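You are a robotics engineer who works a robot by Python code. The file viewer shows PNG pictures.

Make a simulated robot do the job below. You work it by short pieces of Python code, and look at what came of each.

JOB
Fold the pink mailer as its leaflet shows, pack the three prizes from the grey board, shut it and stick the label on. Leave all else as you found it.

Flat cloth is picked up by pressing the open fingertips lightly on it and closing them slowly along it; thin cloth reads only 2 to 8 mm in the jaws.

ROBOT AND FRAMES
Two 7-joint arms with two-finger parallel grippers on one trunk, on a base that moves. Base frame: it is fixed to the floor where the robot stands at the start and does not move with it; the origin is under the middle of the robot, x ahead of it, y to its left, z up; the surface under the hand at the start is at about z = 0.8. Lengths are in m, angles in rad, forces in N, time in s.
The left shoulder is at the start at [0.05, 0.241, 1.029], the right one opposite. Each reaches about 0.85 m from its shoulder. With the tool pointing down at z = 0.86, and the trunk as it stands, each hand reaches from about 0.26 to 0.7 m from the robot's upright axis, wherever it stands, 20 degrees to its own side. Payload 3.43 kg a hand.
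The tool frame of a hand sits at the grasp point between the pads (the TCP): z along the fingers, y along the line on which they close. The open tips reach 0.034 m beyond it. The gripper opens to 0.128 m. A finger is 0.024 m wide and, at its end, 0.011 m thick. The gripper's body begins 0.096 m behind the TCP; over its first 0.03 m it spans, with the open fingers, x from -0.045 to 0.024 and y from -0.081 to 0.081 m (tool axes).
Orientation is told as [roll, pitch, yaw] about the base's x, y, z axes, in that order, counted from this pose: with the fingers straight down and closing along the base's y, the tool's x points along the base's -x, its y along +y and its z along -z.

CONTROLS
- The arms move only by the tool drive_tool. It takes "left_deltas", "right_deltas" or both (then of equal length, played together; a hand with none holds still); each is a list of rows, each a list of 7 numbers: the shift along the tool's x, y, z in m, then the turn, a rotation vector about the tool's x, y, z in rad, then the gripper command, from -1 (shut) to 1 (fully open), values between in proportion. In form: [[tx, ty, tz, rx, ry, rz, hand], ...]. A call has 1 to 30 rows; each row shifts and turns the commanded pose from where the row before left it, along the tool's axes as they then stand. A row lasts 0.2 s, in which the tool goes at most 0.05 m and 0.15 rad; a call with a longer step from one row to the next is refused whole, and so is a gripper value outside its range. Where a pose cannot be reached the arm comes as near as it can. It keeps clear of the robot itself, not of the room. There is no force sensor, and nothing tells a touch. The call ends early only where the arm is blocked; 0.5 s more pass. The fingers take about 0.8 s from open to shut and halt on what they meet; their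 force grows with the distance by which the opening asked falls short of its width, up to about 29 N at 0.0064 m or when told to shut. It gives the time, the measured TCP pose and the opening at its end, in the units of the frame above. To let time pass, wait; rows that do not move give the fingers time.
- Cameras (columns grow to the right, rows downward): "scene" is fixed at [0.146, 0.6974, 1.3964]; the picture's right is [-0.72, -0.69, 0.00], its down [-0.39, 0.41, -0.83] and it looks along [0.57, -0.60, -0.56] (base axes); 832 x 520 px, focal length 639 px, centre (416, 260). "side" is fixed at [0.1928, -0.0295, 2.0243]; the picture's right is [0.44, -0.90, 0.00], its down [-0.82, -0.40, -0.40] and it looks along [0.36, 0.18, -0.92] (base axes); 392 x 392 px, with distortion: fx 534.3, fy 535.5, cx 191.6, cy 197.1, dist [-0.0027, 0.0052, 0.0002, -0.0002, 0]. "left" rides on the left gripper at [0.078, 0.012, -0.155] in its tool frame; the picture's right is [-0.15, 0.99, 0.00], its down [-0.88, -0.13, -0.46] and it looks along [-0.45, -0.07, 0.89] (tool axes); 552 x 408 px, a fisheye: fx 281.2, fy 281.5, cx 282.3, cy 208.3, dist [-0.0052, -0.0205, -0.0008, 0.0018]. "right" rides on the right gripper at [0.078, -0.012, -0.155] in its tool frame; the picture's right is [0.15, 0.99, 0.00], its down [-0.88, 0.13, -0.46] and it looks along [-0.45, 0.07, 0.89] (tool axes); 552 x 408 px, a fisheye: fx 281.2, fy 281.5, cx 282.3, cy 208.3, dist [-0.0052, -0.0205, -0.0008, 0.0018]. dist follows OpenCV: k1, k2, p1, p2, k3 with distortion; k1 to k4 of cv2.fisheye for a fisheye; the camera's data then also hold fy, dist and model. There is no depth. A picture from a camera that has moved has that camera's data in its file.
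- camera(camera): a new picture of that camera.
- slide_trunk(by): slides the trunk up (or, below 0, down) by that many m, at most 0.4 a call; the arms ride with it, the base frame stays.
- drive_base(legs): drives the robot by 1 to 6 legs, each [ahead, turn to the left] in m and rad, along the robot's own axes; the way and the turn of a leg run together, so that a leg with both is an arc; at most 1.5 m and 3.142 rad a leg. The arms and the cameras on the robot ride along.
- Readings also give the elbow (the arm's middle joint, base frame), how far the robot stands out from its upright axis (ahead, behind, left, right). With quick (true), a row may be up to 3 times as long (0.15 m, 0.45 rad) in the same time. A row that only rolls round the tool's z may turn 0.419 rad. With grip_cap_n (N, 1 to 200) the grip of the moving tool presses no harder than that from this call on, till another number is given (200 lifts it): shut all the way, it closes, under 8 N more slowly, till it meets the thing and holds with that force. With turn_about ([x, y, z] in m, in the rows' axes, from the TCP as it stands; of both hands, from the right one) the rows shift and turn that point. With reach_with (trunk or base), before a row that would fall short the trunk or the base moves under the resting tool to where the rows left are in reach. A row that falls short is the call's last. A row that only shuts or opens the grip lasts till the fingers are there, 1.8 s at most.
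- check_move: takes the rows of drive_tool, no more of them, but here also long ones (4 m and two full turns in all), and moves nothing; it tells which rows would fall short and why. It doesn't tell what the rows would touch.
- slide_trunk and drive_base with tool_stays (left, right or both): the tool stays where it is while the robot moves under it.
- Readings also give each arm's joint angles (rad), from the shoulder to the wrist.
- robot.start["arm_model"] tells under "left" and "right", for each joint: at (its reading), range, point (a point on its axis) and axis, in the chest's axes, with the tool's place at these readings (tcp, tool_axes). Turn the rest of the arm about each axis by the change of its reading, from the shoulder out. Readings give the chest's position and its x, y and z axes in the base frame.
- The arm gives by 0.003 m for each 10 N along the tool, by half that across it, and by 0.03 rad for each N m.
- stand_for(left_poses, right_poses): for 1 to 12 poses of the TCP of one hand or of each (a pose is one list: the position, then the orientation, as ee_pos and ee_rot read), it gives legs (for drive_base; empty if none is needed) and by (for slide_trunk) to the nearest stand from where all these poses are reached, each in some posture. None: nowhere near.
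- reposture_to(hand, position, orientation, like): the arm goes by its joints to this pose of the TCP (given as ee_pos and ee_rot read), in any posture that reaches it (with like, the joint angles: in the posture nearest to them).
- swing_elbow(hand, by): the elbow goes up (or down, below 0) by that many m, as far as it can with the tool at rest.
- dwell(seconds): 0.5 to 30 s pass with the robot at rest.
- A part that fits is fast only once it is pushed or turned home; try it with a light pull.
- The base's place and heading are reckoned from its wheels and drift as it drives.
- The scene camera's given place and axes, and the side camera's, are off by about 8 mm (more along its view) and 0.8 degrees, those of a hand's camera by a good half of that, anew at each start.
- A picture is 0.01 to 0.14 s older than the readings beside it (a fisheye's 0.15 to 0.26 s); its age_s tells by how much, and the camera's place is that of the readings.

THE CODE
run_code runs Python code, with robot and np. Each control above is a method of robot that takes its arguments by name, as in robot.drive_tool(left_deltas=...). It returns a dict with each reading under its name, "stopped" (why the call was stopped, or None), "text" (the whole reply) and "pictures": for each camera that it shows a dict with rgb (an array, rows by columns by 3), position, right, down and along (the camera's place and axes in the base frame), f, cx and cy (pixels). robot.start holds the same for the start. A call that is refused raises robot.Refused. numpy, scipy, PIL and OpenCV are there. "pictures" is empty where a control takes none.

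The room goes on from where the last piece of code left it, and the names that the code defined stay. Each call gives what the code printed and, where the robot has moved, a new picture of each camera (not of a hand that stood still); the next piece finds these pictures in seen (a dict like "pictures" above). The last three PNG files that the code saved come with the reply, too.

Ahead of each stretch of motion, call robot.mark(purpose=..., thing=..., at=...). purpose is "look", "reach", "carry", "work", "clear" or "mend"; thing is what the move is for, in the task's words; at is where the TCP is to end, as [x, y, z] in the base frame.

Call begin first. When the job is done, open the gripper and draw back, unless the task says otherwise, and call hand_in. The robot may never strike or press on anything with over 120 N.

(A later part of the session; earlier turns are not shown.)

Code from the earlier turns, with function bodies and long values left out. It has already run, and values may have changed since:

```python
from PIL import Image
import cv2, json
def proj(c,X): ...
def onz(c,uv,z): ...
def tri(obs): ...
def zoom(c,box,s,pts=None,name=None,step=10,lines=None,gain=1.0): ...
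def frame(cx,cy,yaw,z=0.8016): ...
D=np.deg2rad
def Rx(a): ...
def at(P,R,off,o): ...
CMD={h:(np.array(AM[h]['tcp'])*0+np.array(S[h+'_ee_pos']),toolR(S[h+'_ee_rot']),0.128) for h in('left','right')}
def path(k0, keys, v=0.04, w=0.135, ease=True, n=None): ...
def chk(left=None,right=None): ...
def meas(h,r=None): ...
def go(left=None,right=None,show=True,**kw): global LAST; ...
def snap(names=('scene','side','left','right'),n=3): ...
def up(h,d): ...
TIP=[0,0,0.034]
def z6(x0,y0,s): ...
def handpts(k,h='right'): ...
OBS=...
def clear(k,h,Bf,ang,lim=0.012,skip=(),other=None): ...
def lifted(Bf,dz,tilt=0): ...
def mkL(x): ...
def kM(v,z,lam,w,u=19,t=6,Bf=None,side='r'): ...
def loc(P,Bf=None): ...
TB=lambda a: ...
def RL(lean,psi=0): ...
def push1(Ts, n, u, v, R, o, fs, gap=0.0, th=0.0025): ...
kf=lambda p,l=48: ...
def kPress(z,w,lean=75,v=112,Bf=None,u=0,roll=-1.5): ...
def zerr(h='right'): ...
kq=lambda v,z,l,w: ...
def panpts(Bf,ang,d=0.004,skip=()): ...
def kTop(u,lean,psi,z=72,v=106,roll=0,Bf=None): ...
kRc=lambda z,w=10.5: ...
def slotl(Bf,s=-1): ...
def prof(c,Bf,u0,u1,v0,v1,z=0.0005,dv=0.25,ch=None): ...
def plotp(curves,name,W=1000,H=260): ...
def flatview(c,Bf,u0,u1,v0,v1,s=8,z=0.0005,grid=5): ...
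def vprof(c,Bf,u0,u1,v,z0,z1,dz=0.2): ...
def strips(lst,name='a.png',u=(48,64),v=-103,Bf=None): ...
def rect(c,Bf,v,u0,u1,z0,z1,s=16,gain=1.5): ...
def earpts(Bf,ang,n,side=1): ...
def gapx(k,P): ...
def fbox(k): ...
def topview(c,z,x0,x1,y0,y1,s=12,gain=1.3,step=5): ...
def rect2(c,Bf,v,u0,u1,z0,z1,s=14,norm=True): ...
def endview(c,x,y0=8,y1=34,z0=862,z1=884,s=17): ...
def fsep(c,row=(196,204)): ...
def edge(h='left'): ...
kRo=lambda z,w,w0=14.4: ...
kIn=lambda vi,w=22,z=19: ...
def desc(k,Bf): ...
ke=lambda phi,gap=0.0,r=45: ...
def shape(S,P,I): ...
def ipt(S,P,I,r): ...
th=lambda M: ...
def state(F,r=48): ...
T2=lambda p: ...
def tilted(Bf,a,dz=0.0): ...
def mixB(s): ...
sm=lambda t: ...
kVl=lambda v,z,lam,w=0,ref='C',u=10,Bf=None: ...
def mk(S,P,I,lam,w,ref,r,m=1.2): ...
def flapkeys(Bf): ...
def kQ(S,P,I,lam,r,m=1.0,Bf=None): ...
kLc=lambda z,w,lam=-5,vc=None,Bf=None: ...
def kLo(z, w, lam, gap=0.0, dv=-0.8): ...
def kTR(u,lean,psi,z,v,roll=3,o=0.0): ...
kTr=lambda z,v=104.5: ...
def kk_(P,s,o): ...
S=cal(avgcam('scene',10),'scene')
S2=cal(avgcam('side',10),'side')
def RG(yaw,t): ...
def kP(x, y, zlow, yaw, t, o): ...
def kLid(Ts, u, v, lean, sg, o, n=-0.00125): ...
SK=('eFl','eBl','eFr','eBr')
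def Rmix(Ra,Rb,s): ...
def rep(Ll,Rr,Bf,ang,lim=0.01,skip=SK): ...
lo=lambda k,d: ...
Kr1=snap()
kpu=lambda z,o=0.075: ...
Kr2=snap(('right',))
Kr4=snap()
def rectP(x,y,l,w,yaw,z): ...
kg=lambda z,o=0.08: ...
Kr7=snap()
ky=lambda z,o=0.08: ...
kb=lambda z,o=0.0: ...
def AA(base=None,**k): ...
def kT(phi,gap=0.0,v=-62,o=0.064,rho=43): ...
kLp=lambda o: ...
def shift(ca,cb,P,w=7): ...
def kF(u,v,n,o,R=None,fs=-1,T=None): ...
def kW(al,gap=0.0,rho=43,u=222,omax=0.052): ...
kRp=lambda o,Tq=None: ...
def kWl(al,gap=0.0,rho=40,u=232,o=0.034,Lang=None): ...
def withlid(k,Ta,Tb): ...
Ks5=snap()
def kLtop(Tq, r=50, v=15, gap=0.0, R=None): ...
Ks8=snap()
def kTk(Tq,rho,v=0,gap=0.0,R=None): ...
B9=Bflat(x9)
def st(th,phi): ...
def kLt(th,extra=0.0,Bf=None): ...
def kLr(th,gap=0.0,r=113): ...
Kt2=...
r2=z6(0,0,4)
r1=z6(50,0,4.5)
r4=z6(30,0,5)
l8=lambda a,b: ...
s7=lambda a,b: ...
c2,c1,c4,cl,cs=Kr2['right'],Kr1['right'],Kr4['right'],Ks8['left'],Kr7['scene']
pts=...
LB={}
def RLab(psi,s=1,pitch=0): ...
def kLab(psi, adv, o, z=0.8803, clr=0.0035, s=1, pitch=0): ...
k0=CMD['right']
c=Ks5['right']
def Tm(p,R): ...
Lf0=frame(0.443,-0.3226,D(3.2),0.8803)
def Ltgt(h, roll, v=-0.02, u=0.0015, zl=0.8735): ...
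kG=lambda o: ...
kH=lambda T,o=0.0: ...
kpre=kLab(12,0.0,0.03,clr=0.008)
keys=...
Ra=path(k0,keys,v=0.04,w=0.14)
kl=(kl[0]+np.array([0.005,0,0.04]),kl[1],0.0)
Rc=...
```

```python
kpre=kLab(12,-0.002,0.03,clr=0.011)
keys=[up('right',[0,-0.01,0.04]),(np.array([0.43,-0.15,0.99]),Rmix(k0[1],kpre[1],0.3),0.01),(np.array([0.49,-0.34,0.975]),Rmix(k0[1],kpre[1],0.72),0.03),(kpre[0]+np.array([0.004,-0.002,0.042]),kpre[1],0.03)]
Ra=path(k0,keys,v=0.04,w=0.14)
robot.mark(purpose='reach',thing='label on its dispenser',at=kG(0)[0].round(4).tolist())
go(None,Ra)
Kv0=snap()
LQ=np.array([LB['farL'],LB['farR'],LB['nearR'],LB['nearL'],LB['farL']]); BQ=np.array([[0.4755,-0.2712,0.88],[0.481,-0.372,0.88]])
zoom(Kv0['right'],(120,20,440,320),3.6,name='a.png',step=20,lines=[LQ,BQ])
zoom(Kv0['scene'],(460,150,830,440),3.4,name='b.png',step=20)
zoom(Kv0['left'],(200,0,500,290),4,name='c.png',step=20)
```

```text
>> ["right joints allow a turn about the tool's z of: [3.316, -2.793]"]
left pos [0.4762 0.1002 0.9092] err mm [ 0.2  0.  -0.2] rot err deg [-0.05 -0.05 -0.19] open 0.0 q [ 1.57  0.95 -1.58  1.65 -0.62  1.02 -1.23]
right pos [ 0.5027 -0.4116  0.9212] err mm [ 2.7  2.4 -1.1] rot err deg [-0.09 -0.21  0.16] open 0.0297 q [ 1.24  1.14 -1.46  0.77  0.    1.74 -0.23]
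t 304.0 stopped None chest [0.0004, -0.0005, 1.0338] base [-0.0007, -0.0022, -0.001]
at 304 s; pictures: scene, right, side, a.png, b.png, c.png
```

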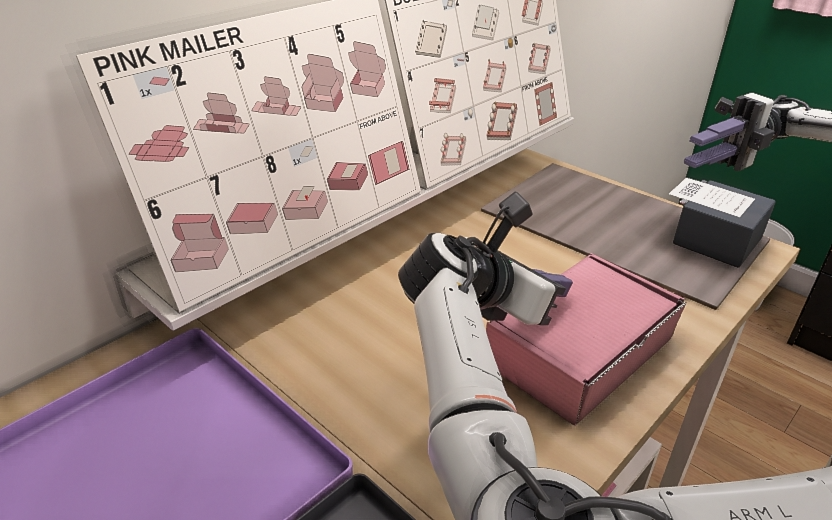

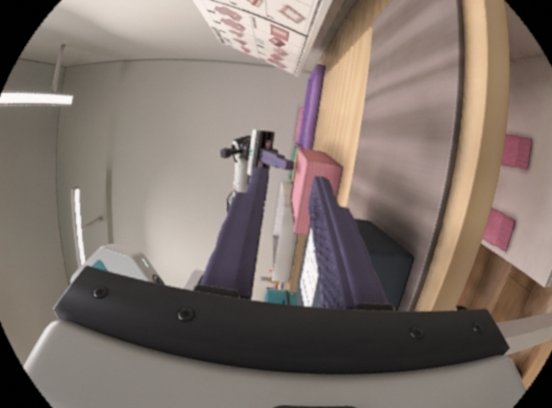

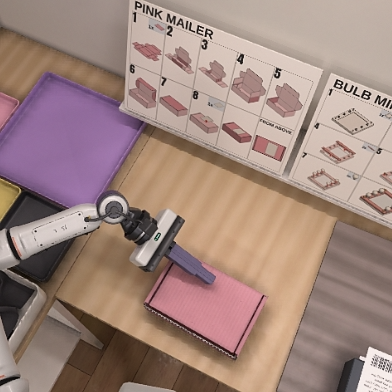

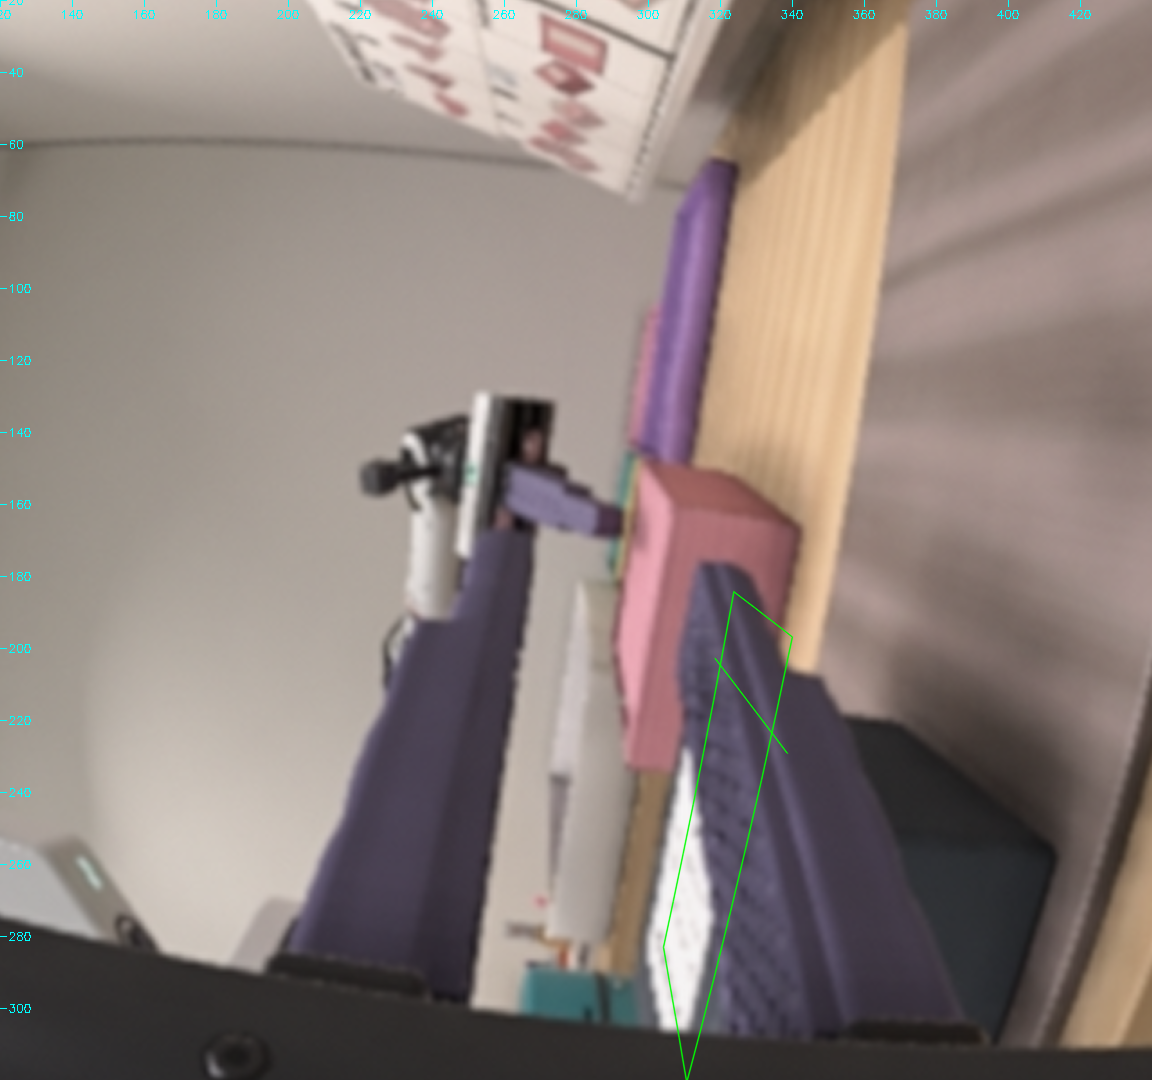

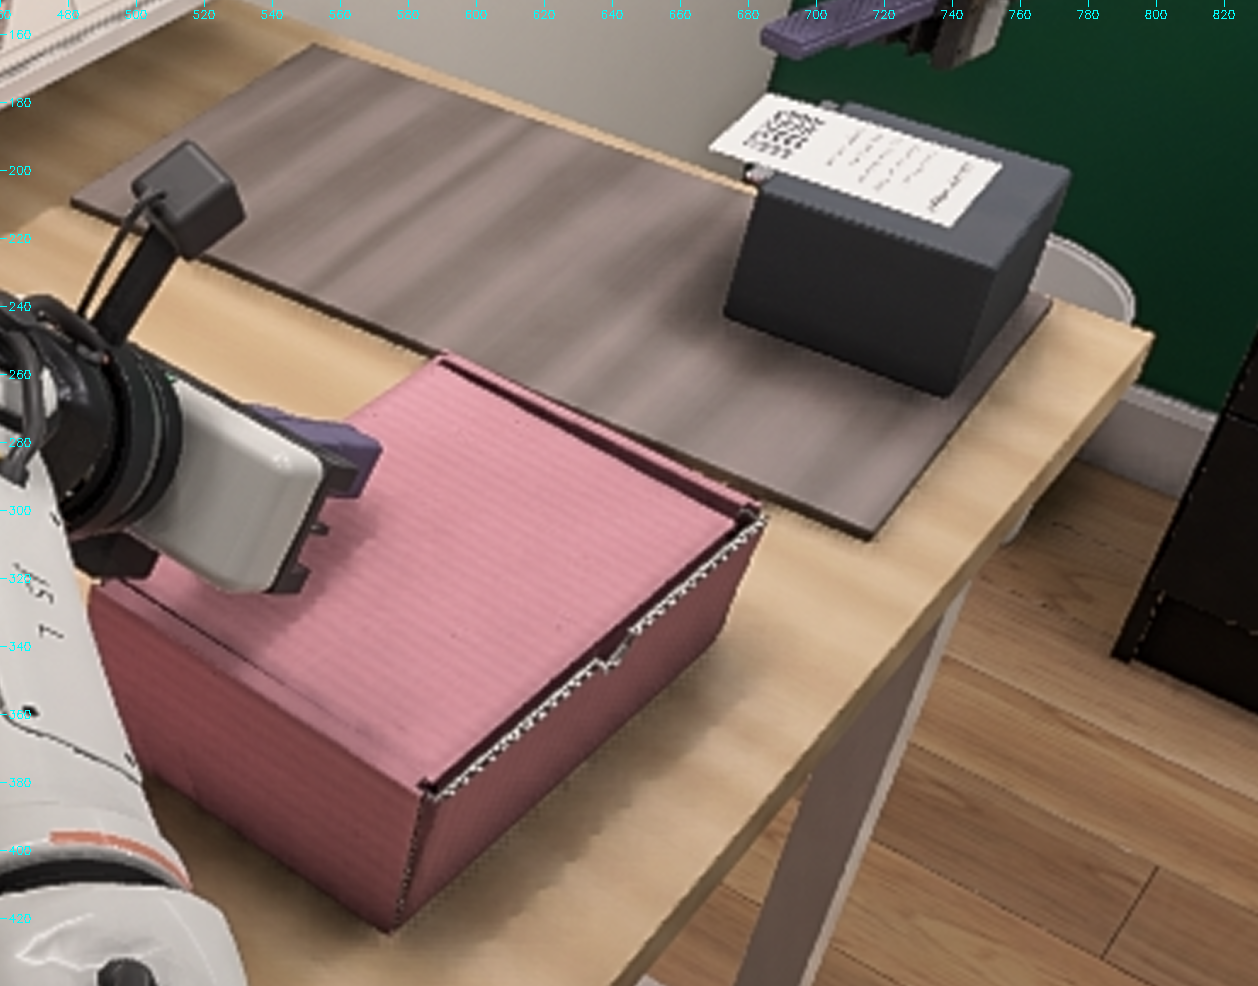

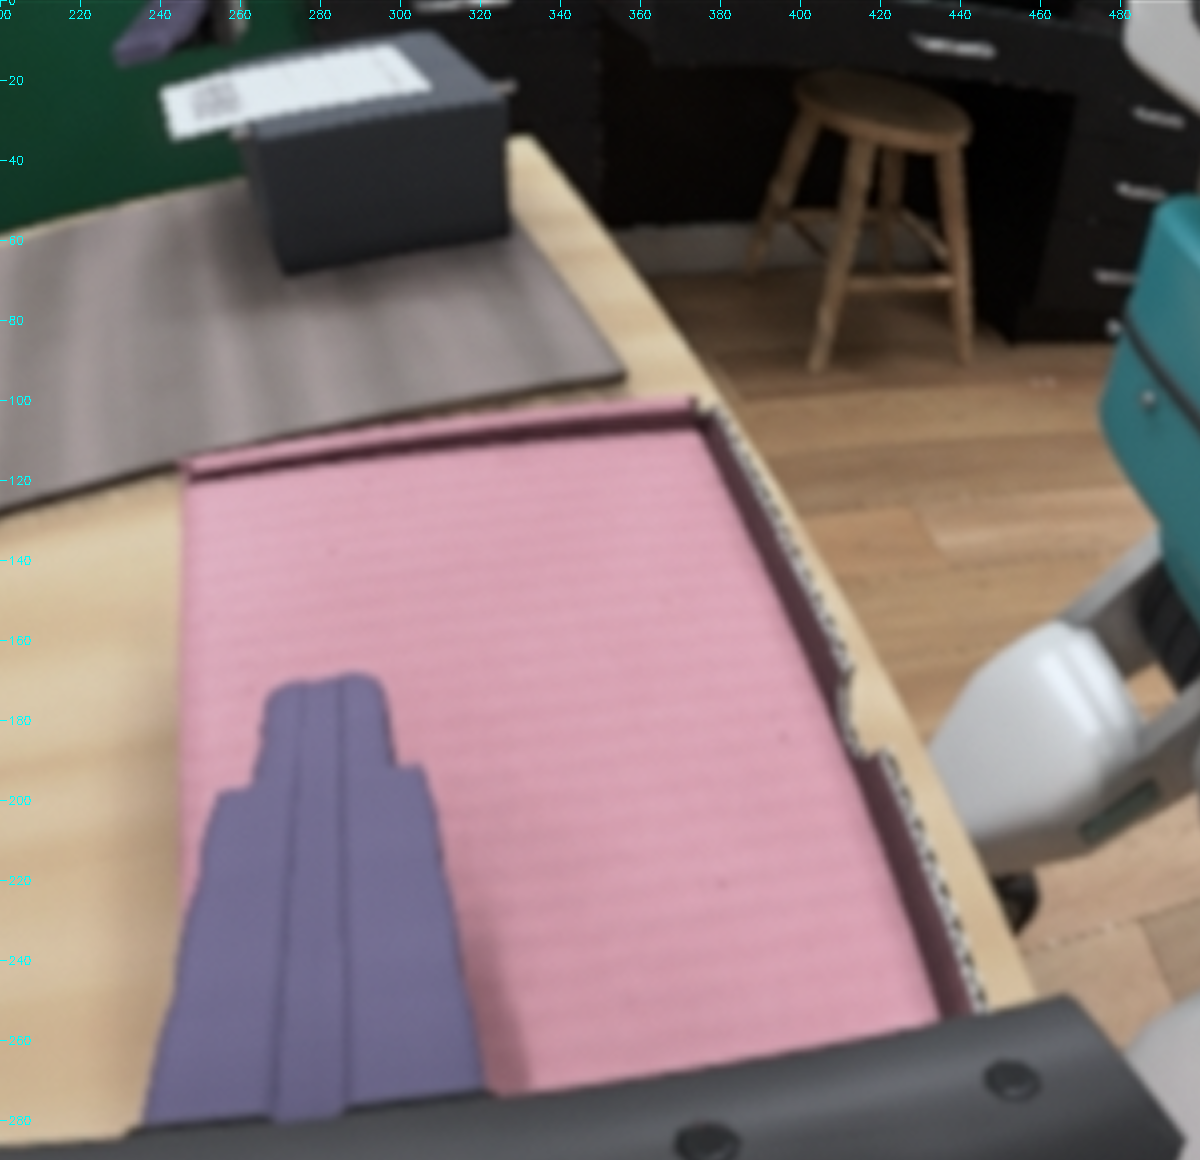

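```python
c=Kv0['right']; print(onz(c,[(487,60),(484,130),(462,230)],0.801).round(3), onz(Kv0['scene'],[(798.5,248.5),(770,238)],0.801).round(3))
kpre=kLab(12,-0.002,0.03,z=0.8825,clr=0.008)
Ra=path(CMD['right'],[kpre],v=0.02)
H=handpts(kG(0.0)); print(H['body'][:,1].max(),H['body'][:,2].min())
go(None,Ra)
Kv1=snap()
zoom(Kv1['right'],(220,130,400,320),6,name='a.png',step=10,lines=[LQ,BQ],gain=1.3)
zoom(Kv1['scene'],(650,140,790,240),9,name='b.png',step=10,gain=1.3)
zoom(Kv1['left'],(215,0,335,70),10,name='c.png',step=10,gain=1.3)
```

```text
[[ 0.629 -0.412  0.801]
 [ 0.576 -0.415  0.801]
 [ 0.505 -0.415  0.801]] [[ 0.306 -0.406  0.801]
 [ 0.352 -0.406  0.801]]
-0.45194359398545103 0.7992999999999999
>> ["right joints allow a turn about the tool's z of: [3.491, -2.793]"]
left pos [0.4761 0.1002 0.9093] err mm [ 0.1  0.  -0.1] rot err deg [-0.05 -0.05 -0.19] open 0.0 q [ 1.57  0.95 -1.58  1.65 -0.62  1.02 -1.23]
right pos [ 0.4951 -0.4096  0.8822] err mm [ 2.   1.8 -0.3] rot err deg [-0.09 -0.21  0.16] open 0.0297 q [ 1.2   1.12 -1.54  0.74  0.06  1.75 -0.34]
t 305.2 stopped None chest [-0.0008, -0.0007, 1.0329] base [-0.0007, -0.0022, -0.001]
at 305 s; pictures: scene, right, side, a.png, b.png, c.png
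```

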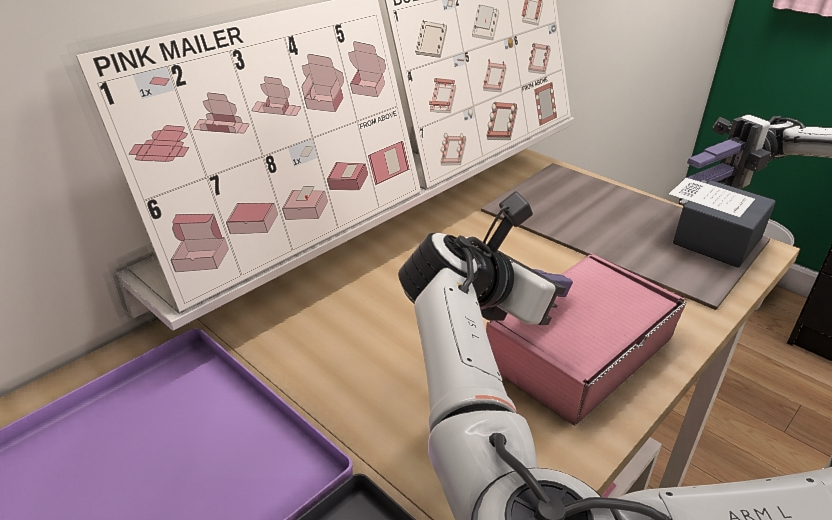

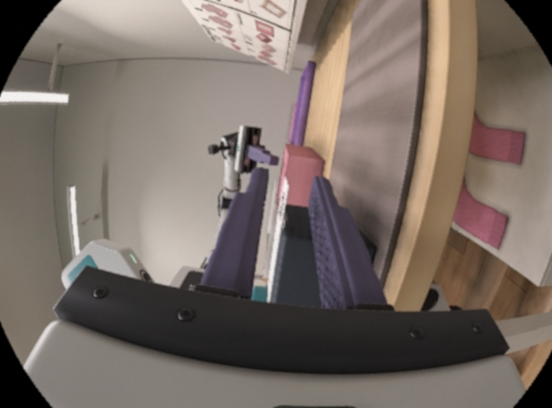

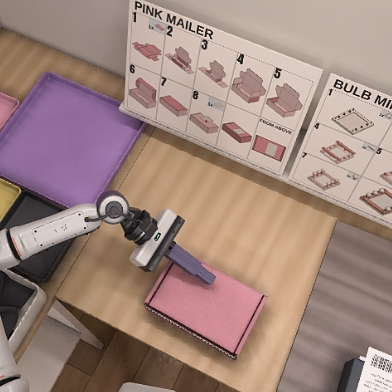

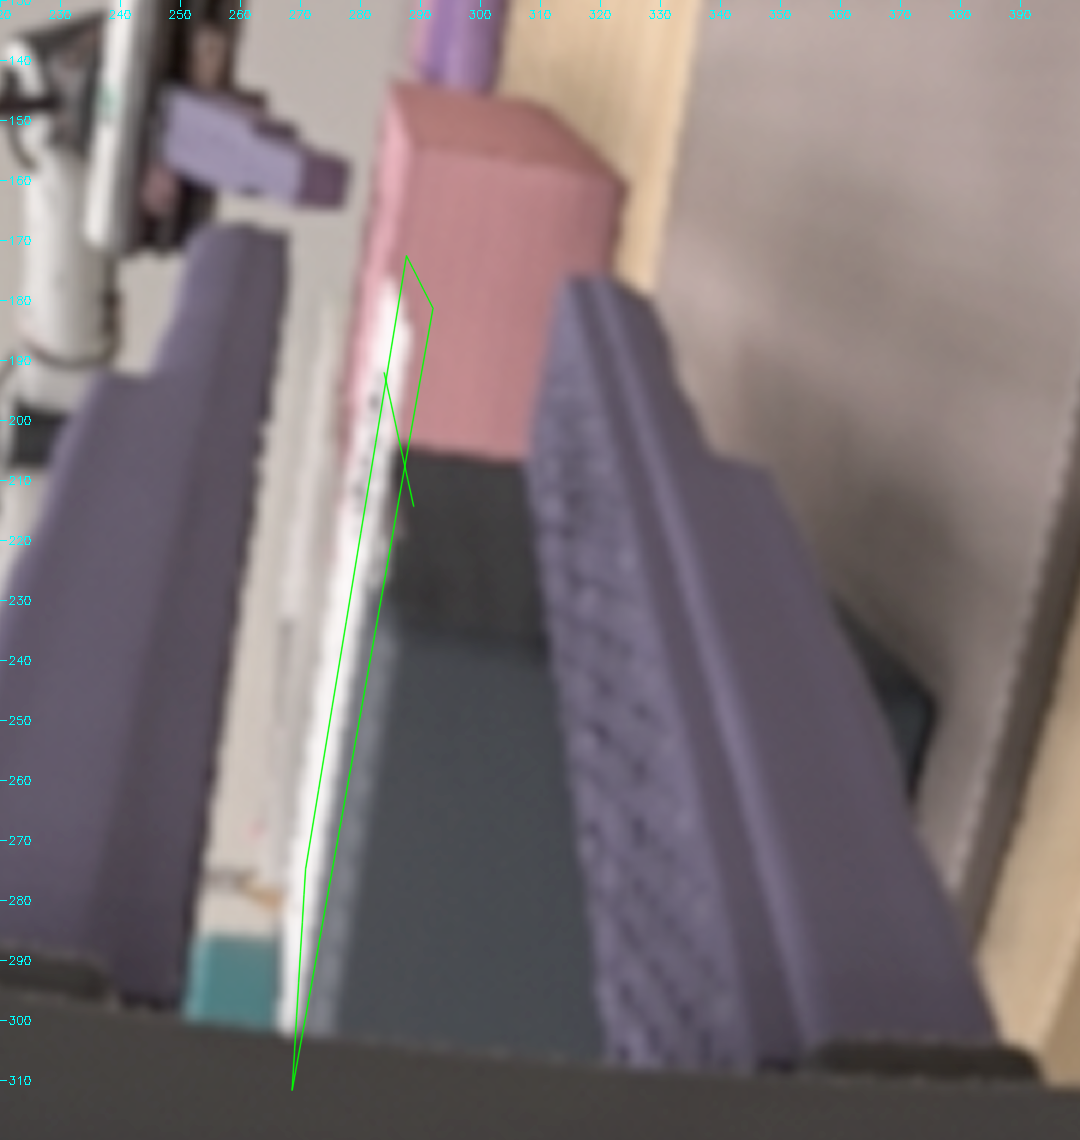

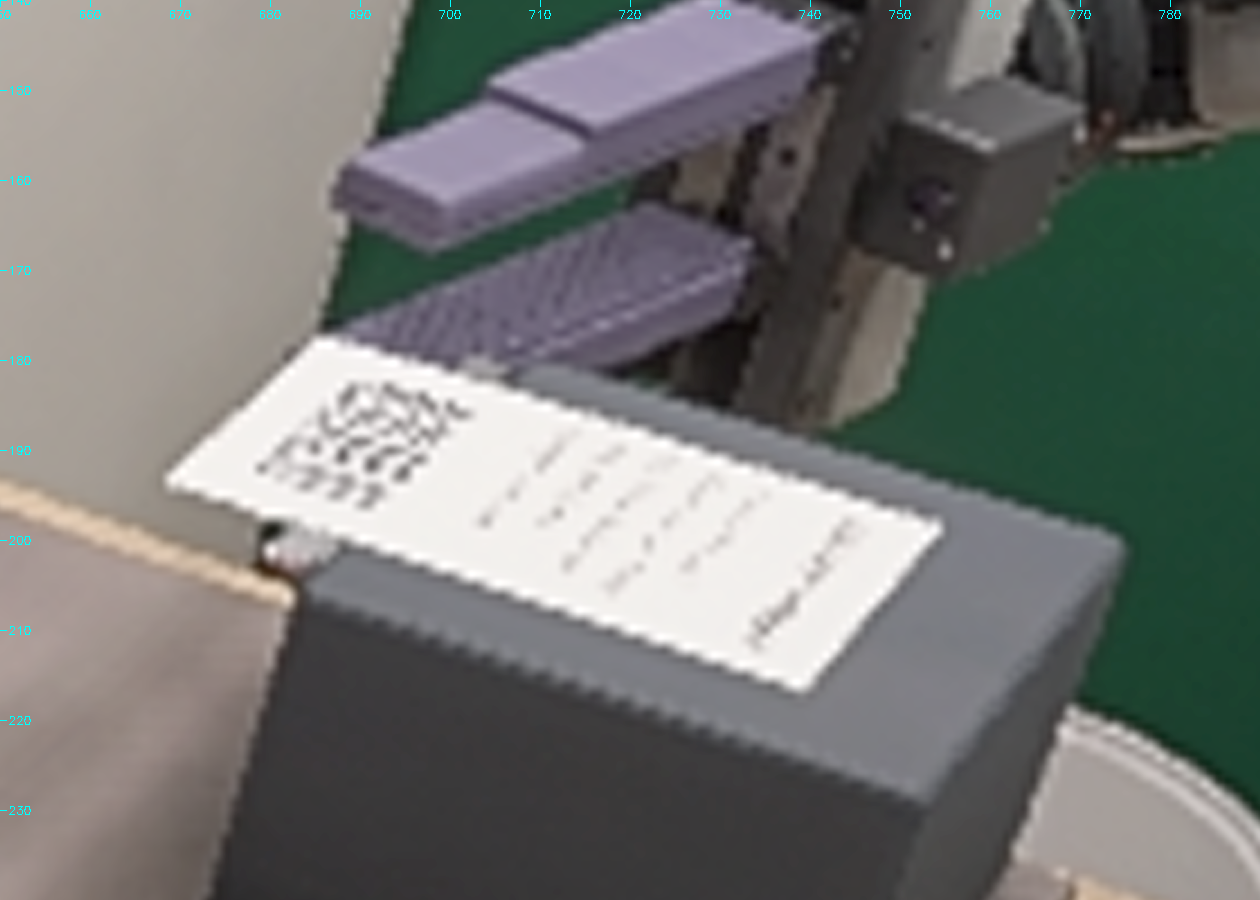

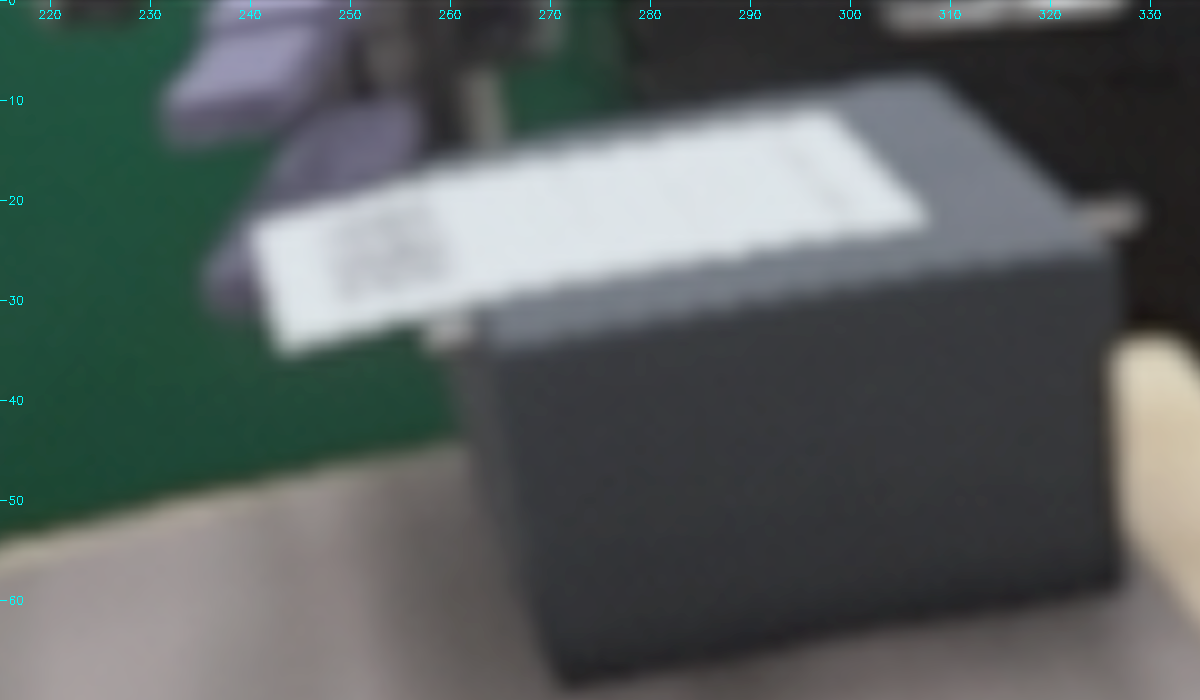

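```python
p,R,o=meas('right'); tp=lambda x,y,z: p+R@np.array([x,y,z])
cs,cr,cl=Kv1['scene'],Kv1['right'],Kv1['left']
for nm,c in(('scene',cs),('right',cr),('left',cl)):
    print(nm,'upper pad tip far/near',proj(c,[tp(0.012,-o/2,0.034),tp(-0.012,-o/2,0.034)]).round(1).tolist(),'lower',proj(c,[tp(0.012,o/2,0.034),tp(-0.012,o/2,0.034)]).round(1).tolist())
sb=z6(650,140,9); rb=z6(220,130,6); lb=z6(215,0,10)
X,res=tri([(cs,sb(316,336)),(cr,rb(411,328)),(cl,lb(248,222))]); print('farR',X.round(4),res,'tool',((X-p)@R*1000).round(1))
X,res=tri([(cs,sb(163,482)),(cr,rb(391,272)),(cl,lb(281,358))]); print('farL',X.round(4),res,'tool',((X-p)@R*1000).round(1))
zoom(cr,(265,170,315,250),14,name='a.png',step=5,gain=2.0)
# bar corner from the top view, scaled to the label's plane
c1=Kr1['right']; Q=onz(c1,[r1(69,682),r1(418,904),r1(279,17),r1(54,533),r1(527,823),r1(37,462)],0.8805); print(Q.round(4), (Q[3]-Q[0]).round(4))
```

```text
scene upper pad tip far/near [[686.6, 162.7], [698.5, 167.9]] lower [[682.4, 177.8], [694.0, 183.2]]
right upper pad tip far/near [[271.8, 167.5], [267.3, 199.4]] lower [[315.1, 173.9], [308.6, 205.1]]
left upper pad tip far/near [[232.2, 13.3], [243.9, 11.3]] lower [[235.3, 25.7], [246.8, 23.9]]
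farR [ 0.5008 -0.3536  0.882 ] [array([0.1, 0.3]), array([ 0.8, -1.9]), array([ 0.5, -0.5])] tool [-6.   0.2 56. ]
farL [ 0.4959 -0.2772  0.8809] [array([-0.5,  1. ]), array([ 1.1, -1.1]), array([ 0.5, -1.6])] tool [-26.4   1.1 129.7]
[[ 0.5023 -0.3586  0.8805]
 [ 0.4986 -0.2817  0.8805]
 [ 0.3881 -0.3652  0.8805]
 [ 0.4777 -0.3698  0.8805]
 [ 0.4723 -0.272   0.8805]
 [ 0.4681 -0.3778  0.8805]] [-0.0246 -0.0112  0.    ]
at 305 s; pictures: a.png
```

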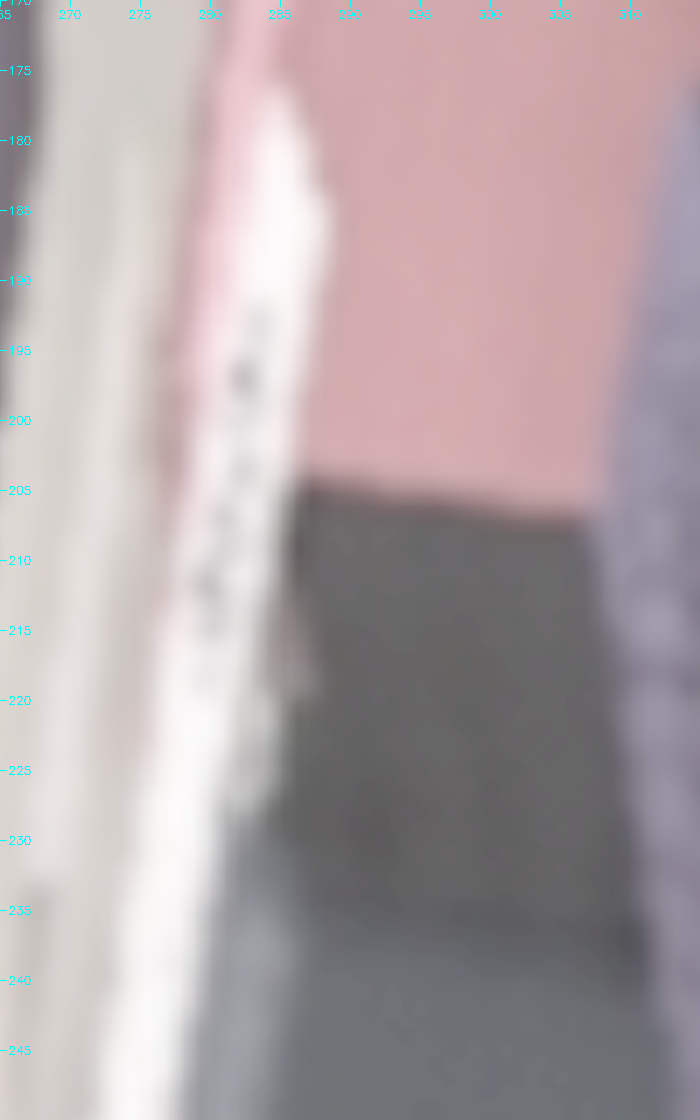

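```python
p0,R0_,_=CMD['right']
kg1=(p0+R0_@np.array([-0.0095,0,0.022])+[0,0,-0.0008],R0_,0.024)
kg2=(p0+R0_@np.array([-0.0095,0,0.046])+[0,0,-0.0008],R0_,0.02)
Ra=path(CMD['right'],[kg1,kg2],v=0.018)
go(None,Ra,show=False)
Kv2=snap(('right',),1)
go(None,[(kg2[0],R0_,0.0)])
Kv3=snap()
Image.fromarray(np.hstack([zoom(Kv2['right'],(240,140,340,320),6,step=10,gain=1.3),zoom(Kv3['right'],(240,140,340,320),6,step=10,gain=1.3)])).save('a.png')
zoom(Kv3['scene'],(650,140,790,240),9,name='b.png',step=10,gain=1.3)
zoom(Kv3['left'],(215,0,335,70),10,name='c.png',step=10,gain=1.3)
```

```text
>> ["right joints allow a turn about the tool's z of: [3.491, -2.793]"]
>> ["right joints allow a turn about the tool's z of: [3.491, -2.793]"]
left pos [0.4758 0.1003 0.9094] err mm [-0.2  0.1  0. ] rot err deg [ 0.   -0.14 -0.04] open 0.0 q [ 1.57  0.95 -1.58  1.65 -0.62  1.02 -1.23]
right pos [ 0.4971 -0.3626  0.8829] err mm [3.8 1.8 1.2] rot err deg [ 0.29 -0.35  0.16] open 0.0 q [ 1.18  1.18 -1.52  1.01  0.06  1.56 -0.35]
t 307.2 stopped None chest [-0.0012, -0.0005, 1.033] base [-0.0007, -0.0022, -0.001]
at 307 s; pictures: scene, right, side, a.png, b.png, c.png
```

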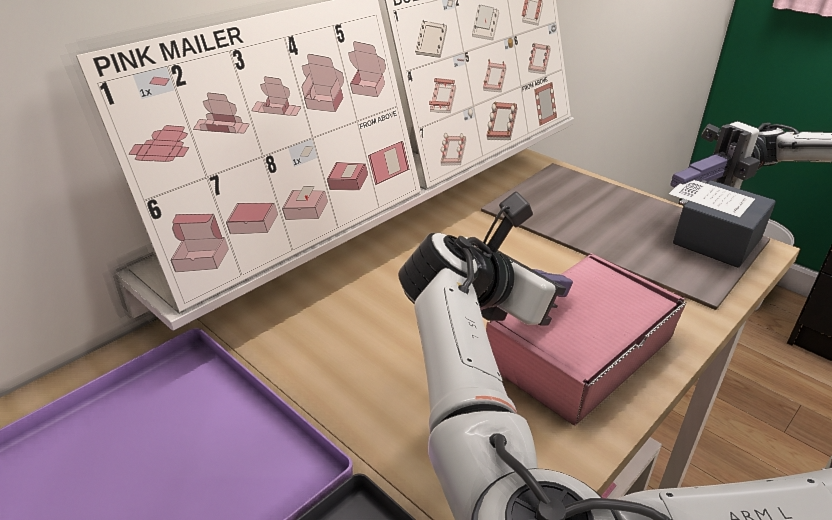

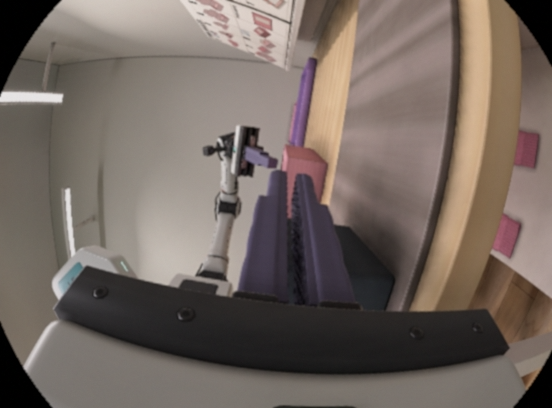

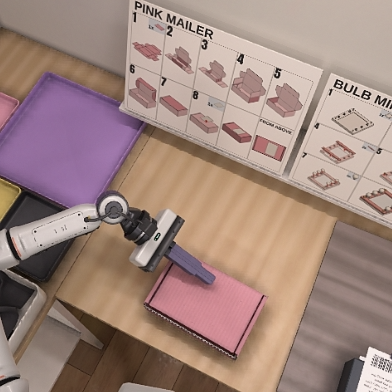

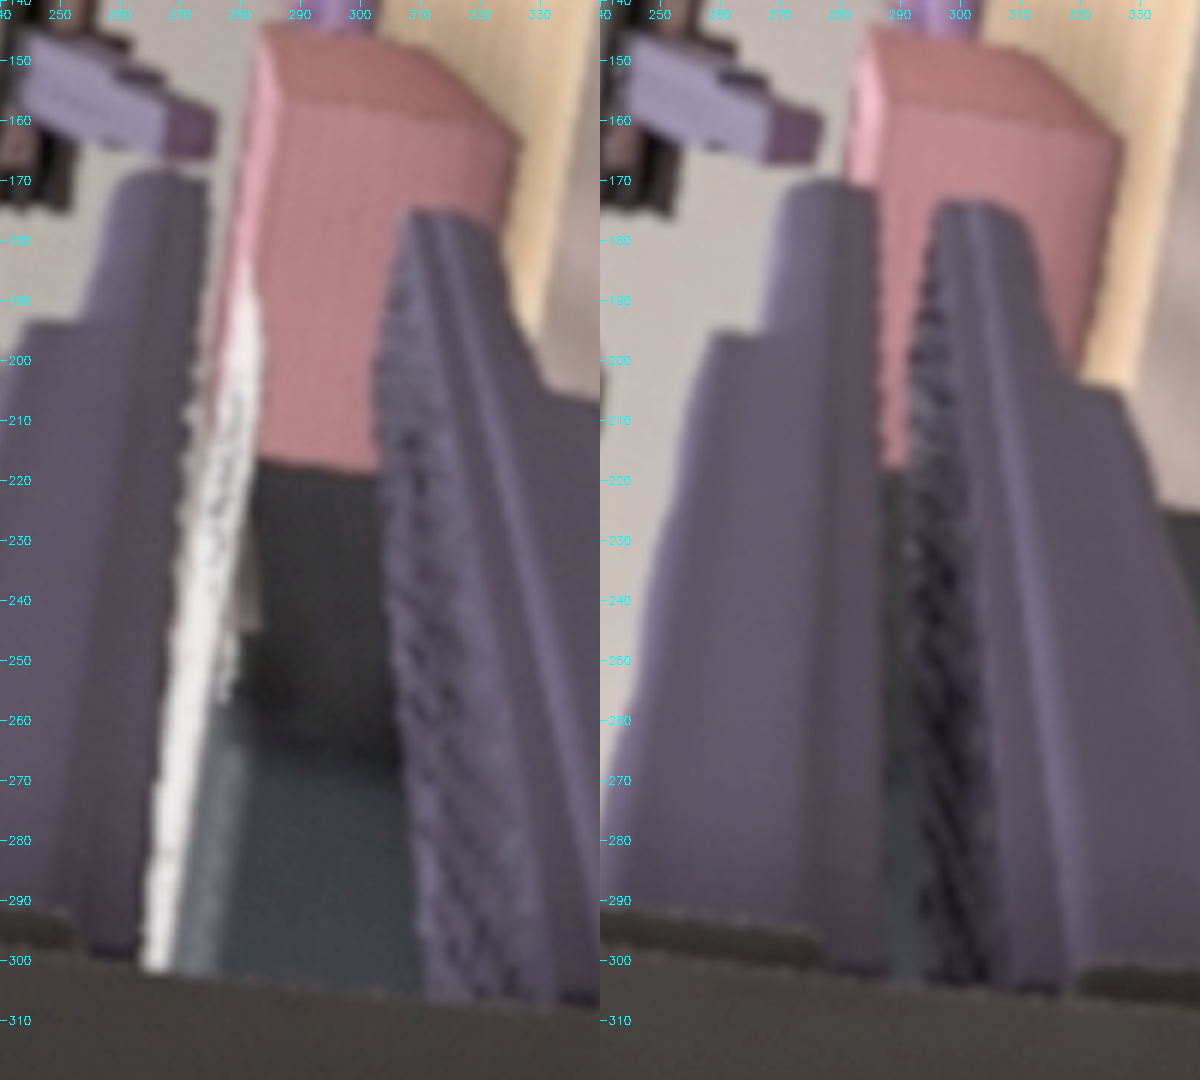

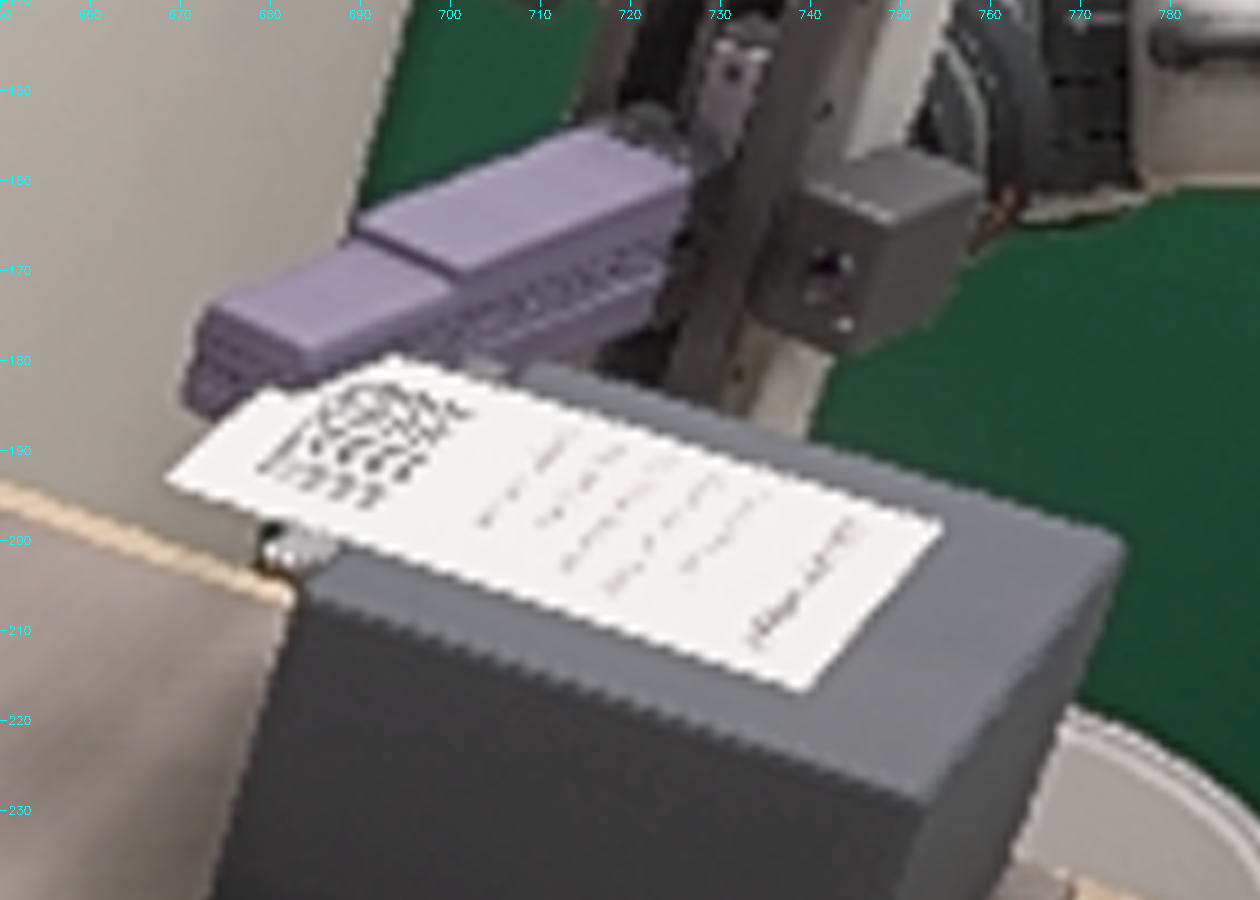

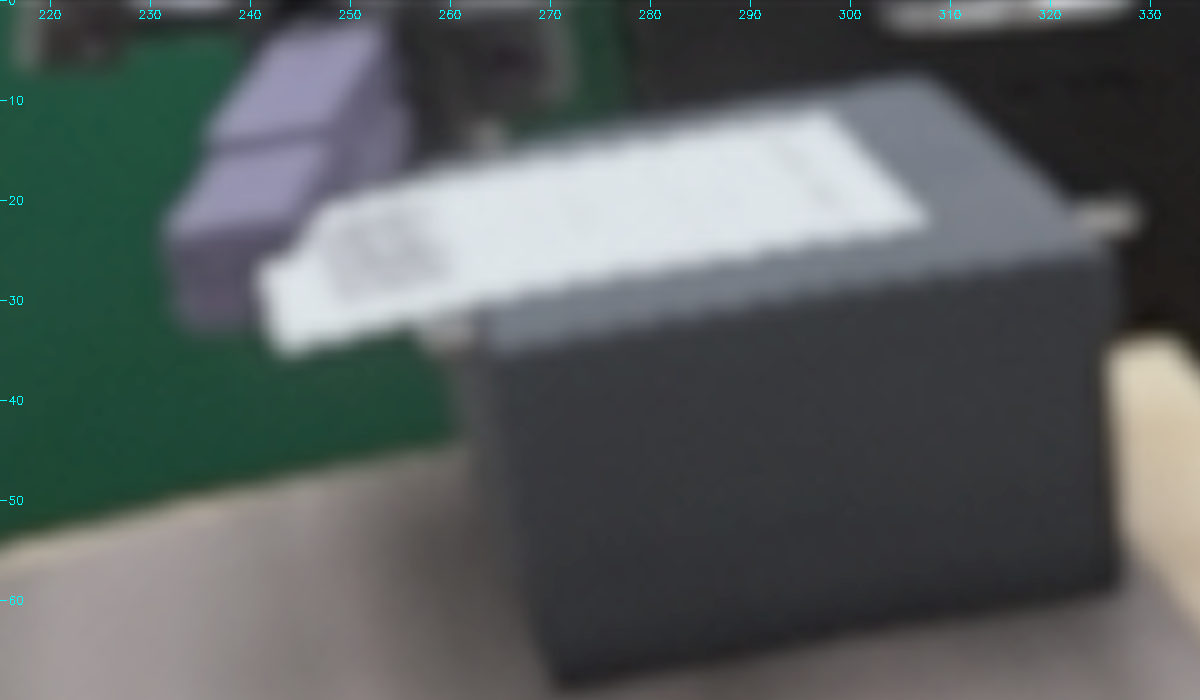

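```python
kGm=meas('right'); kGc=CMD['right']
Ra=[up('right',d) for d in([0.001,0,0.002],[0.003,0,0.006],[0.005,0,0.012],[0.006,0,0.02],[0.007,0,0.03])]
robot.mark(purpose='carry',thing='label off its dispenser to the lid',at=[0.487,-0.004,0.895])
go(None,Ra)
Kv4=snap()
zoom(Kv4['right'],(220,130,400,320),5,name='a.png',step=10,gain=1.3)
zoom(Kv4['scene'],(650,130,790,270),8,name='b.png',step=10,gain=1.3)
zoom(Kv4['left'],(215,0,335,70),10,name='c.png',step=10,gain=1.3)
```

```text
>> ["right joints allow a turn about the tool's z of: [3.491, -2.793]"]
left pos [0.4761 0.1002 0.9092] err mm [ 0.1  0.  -0.2] rot err deg [ 0.01 -0.09 -0.14] open 0.0 q [ 1.57  0.95 -1.58  1.65 -0.62  1.02 -1.23]
right pos [ 0.5038 -0.3633  0.91  ] err mm [ 3.5  1.1 -1.7] rot err deg [-0.15 -0.2   0.22] open 0.0 q [ 1.24  1.2  -1.5   1.03  0.03  1.54 -0.27]
t 308.7 stopped None chest [-0.0008, -0.0007, 1.0329] base [-0.0007, -0.0022, -0.001]
at 309 s; pictures: scene, right, side, a.png, b.png, c.png
```

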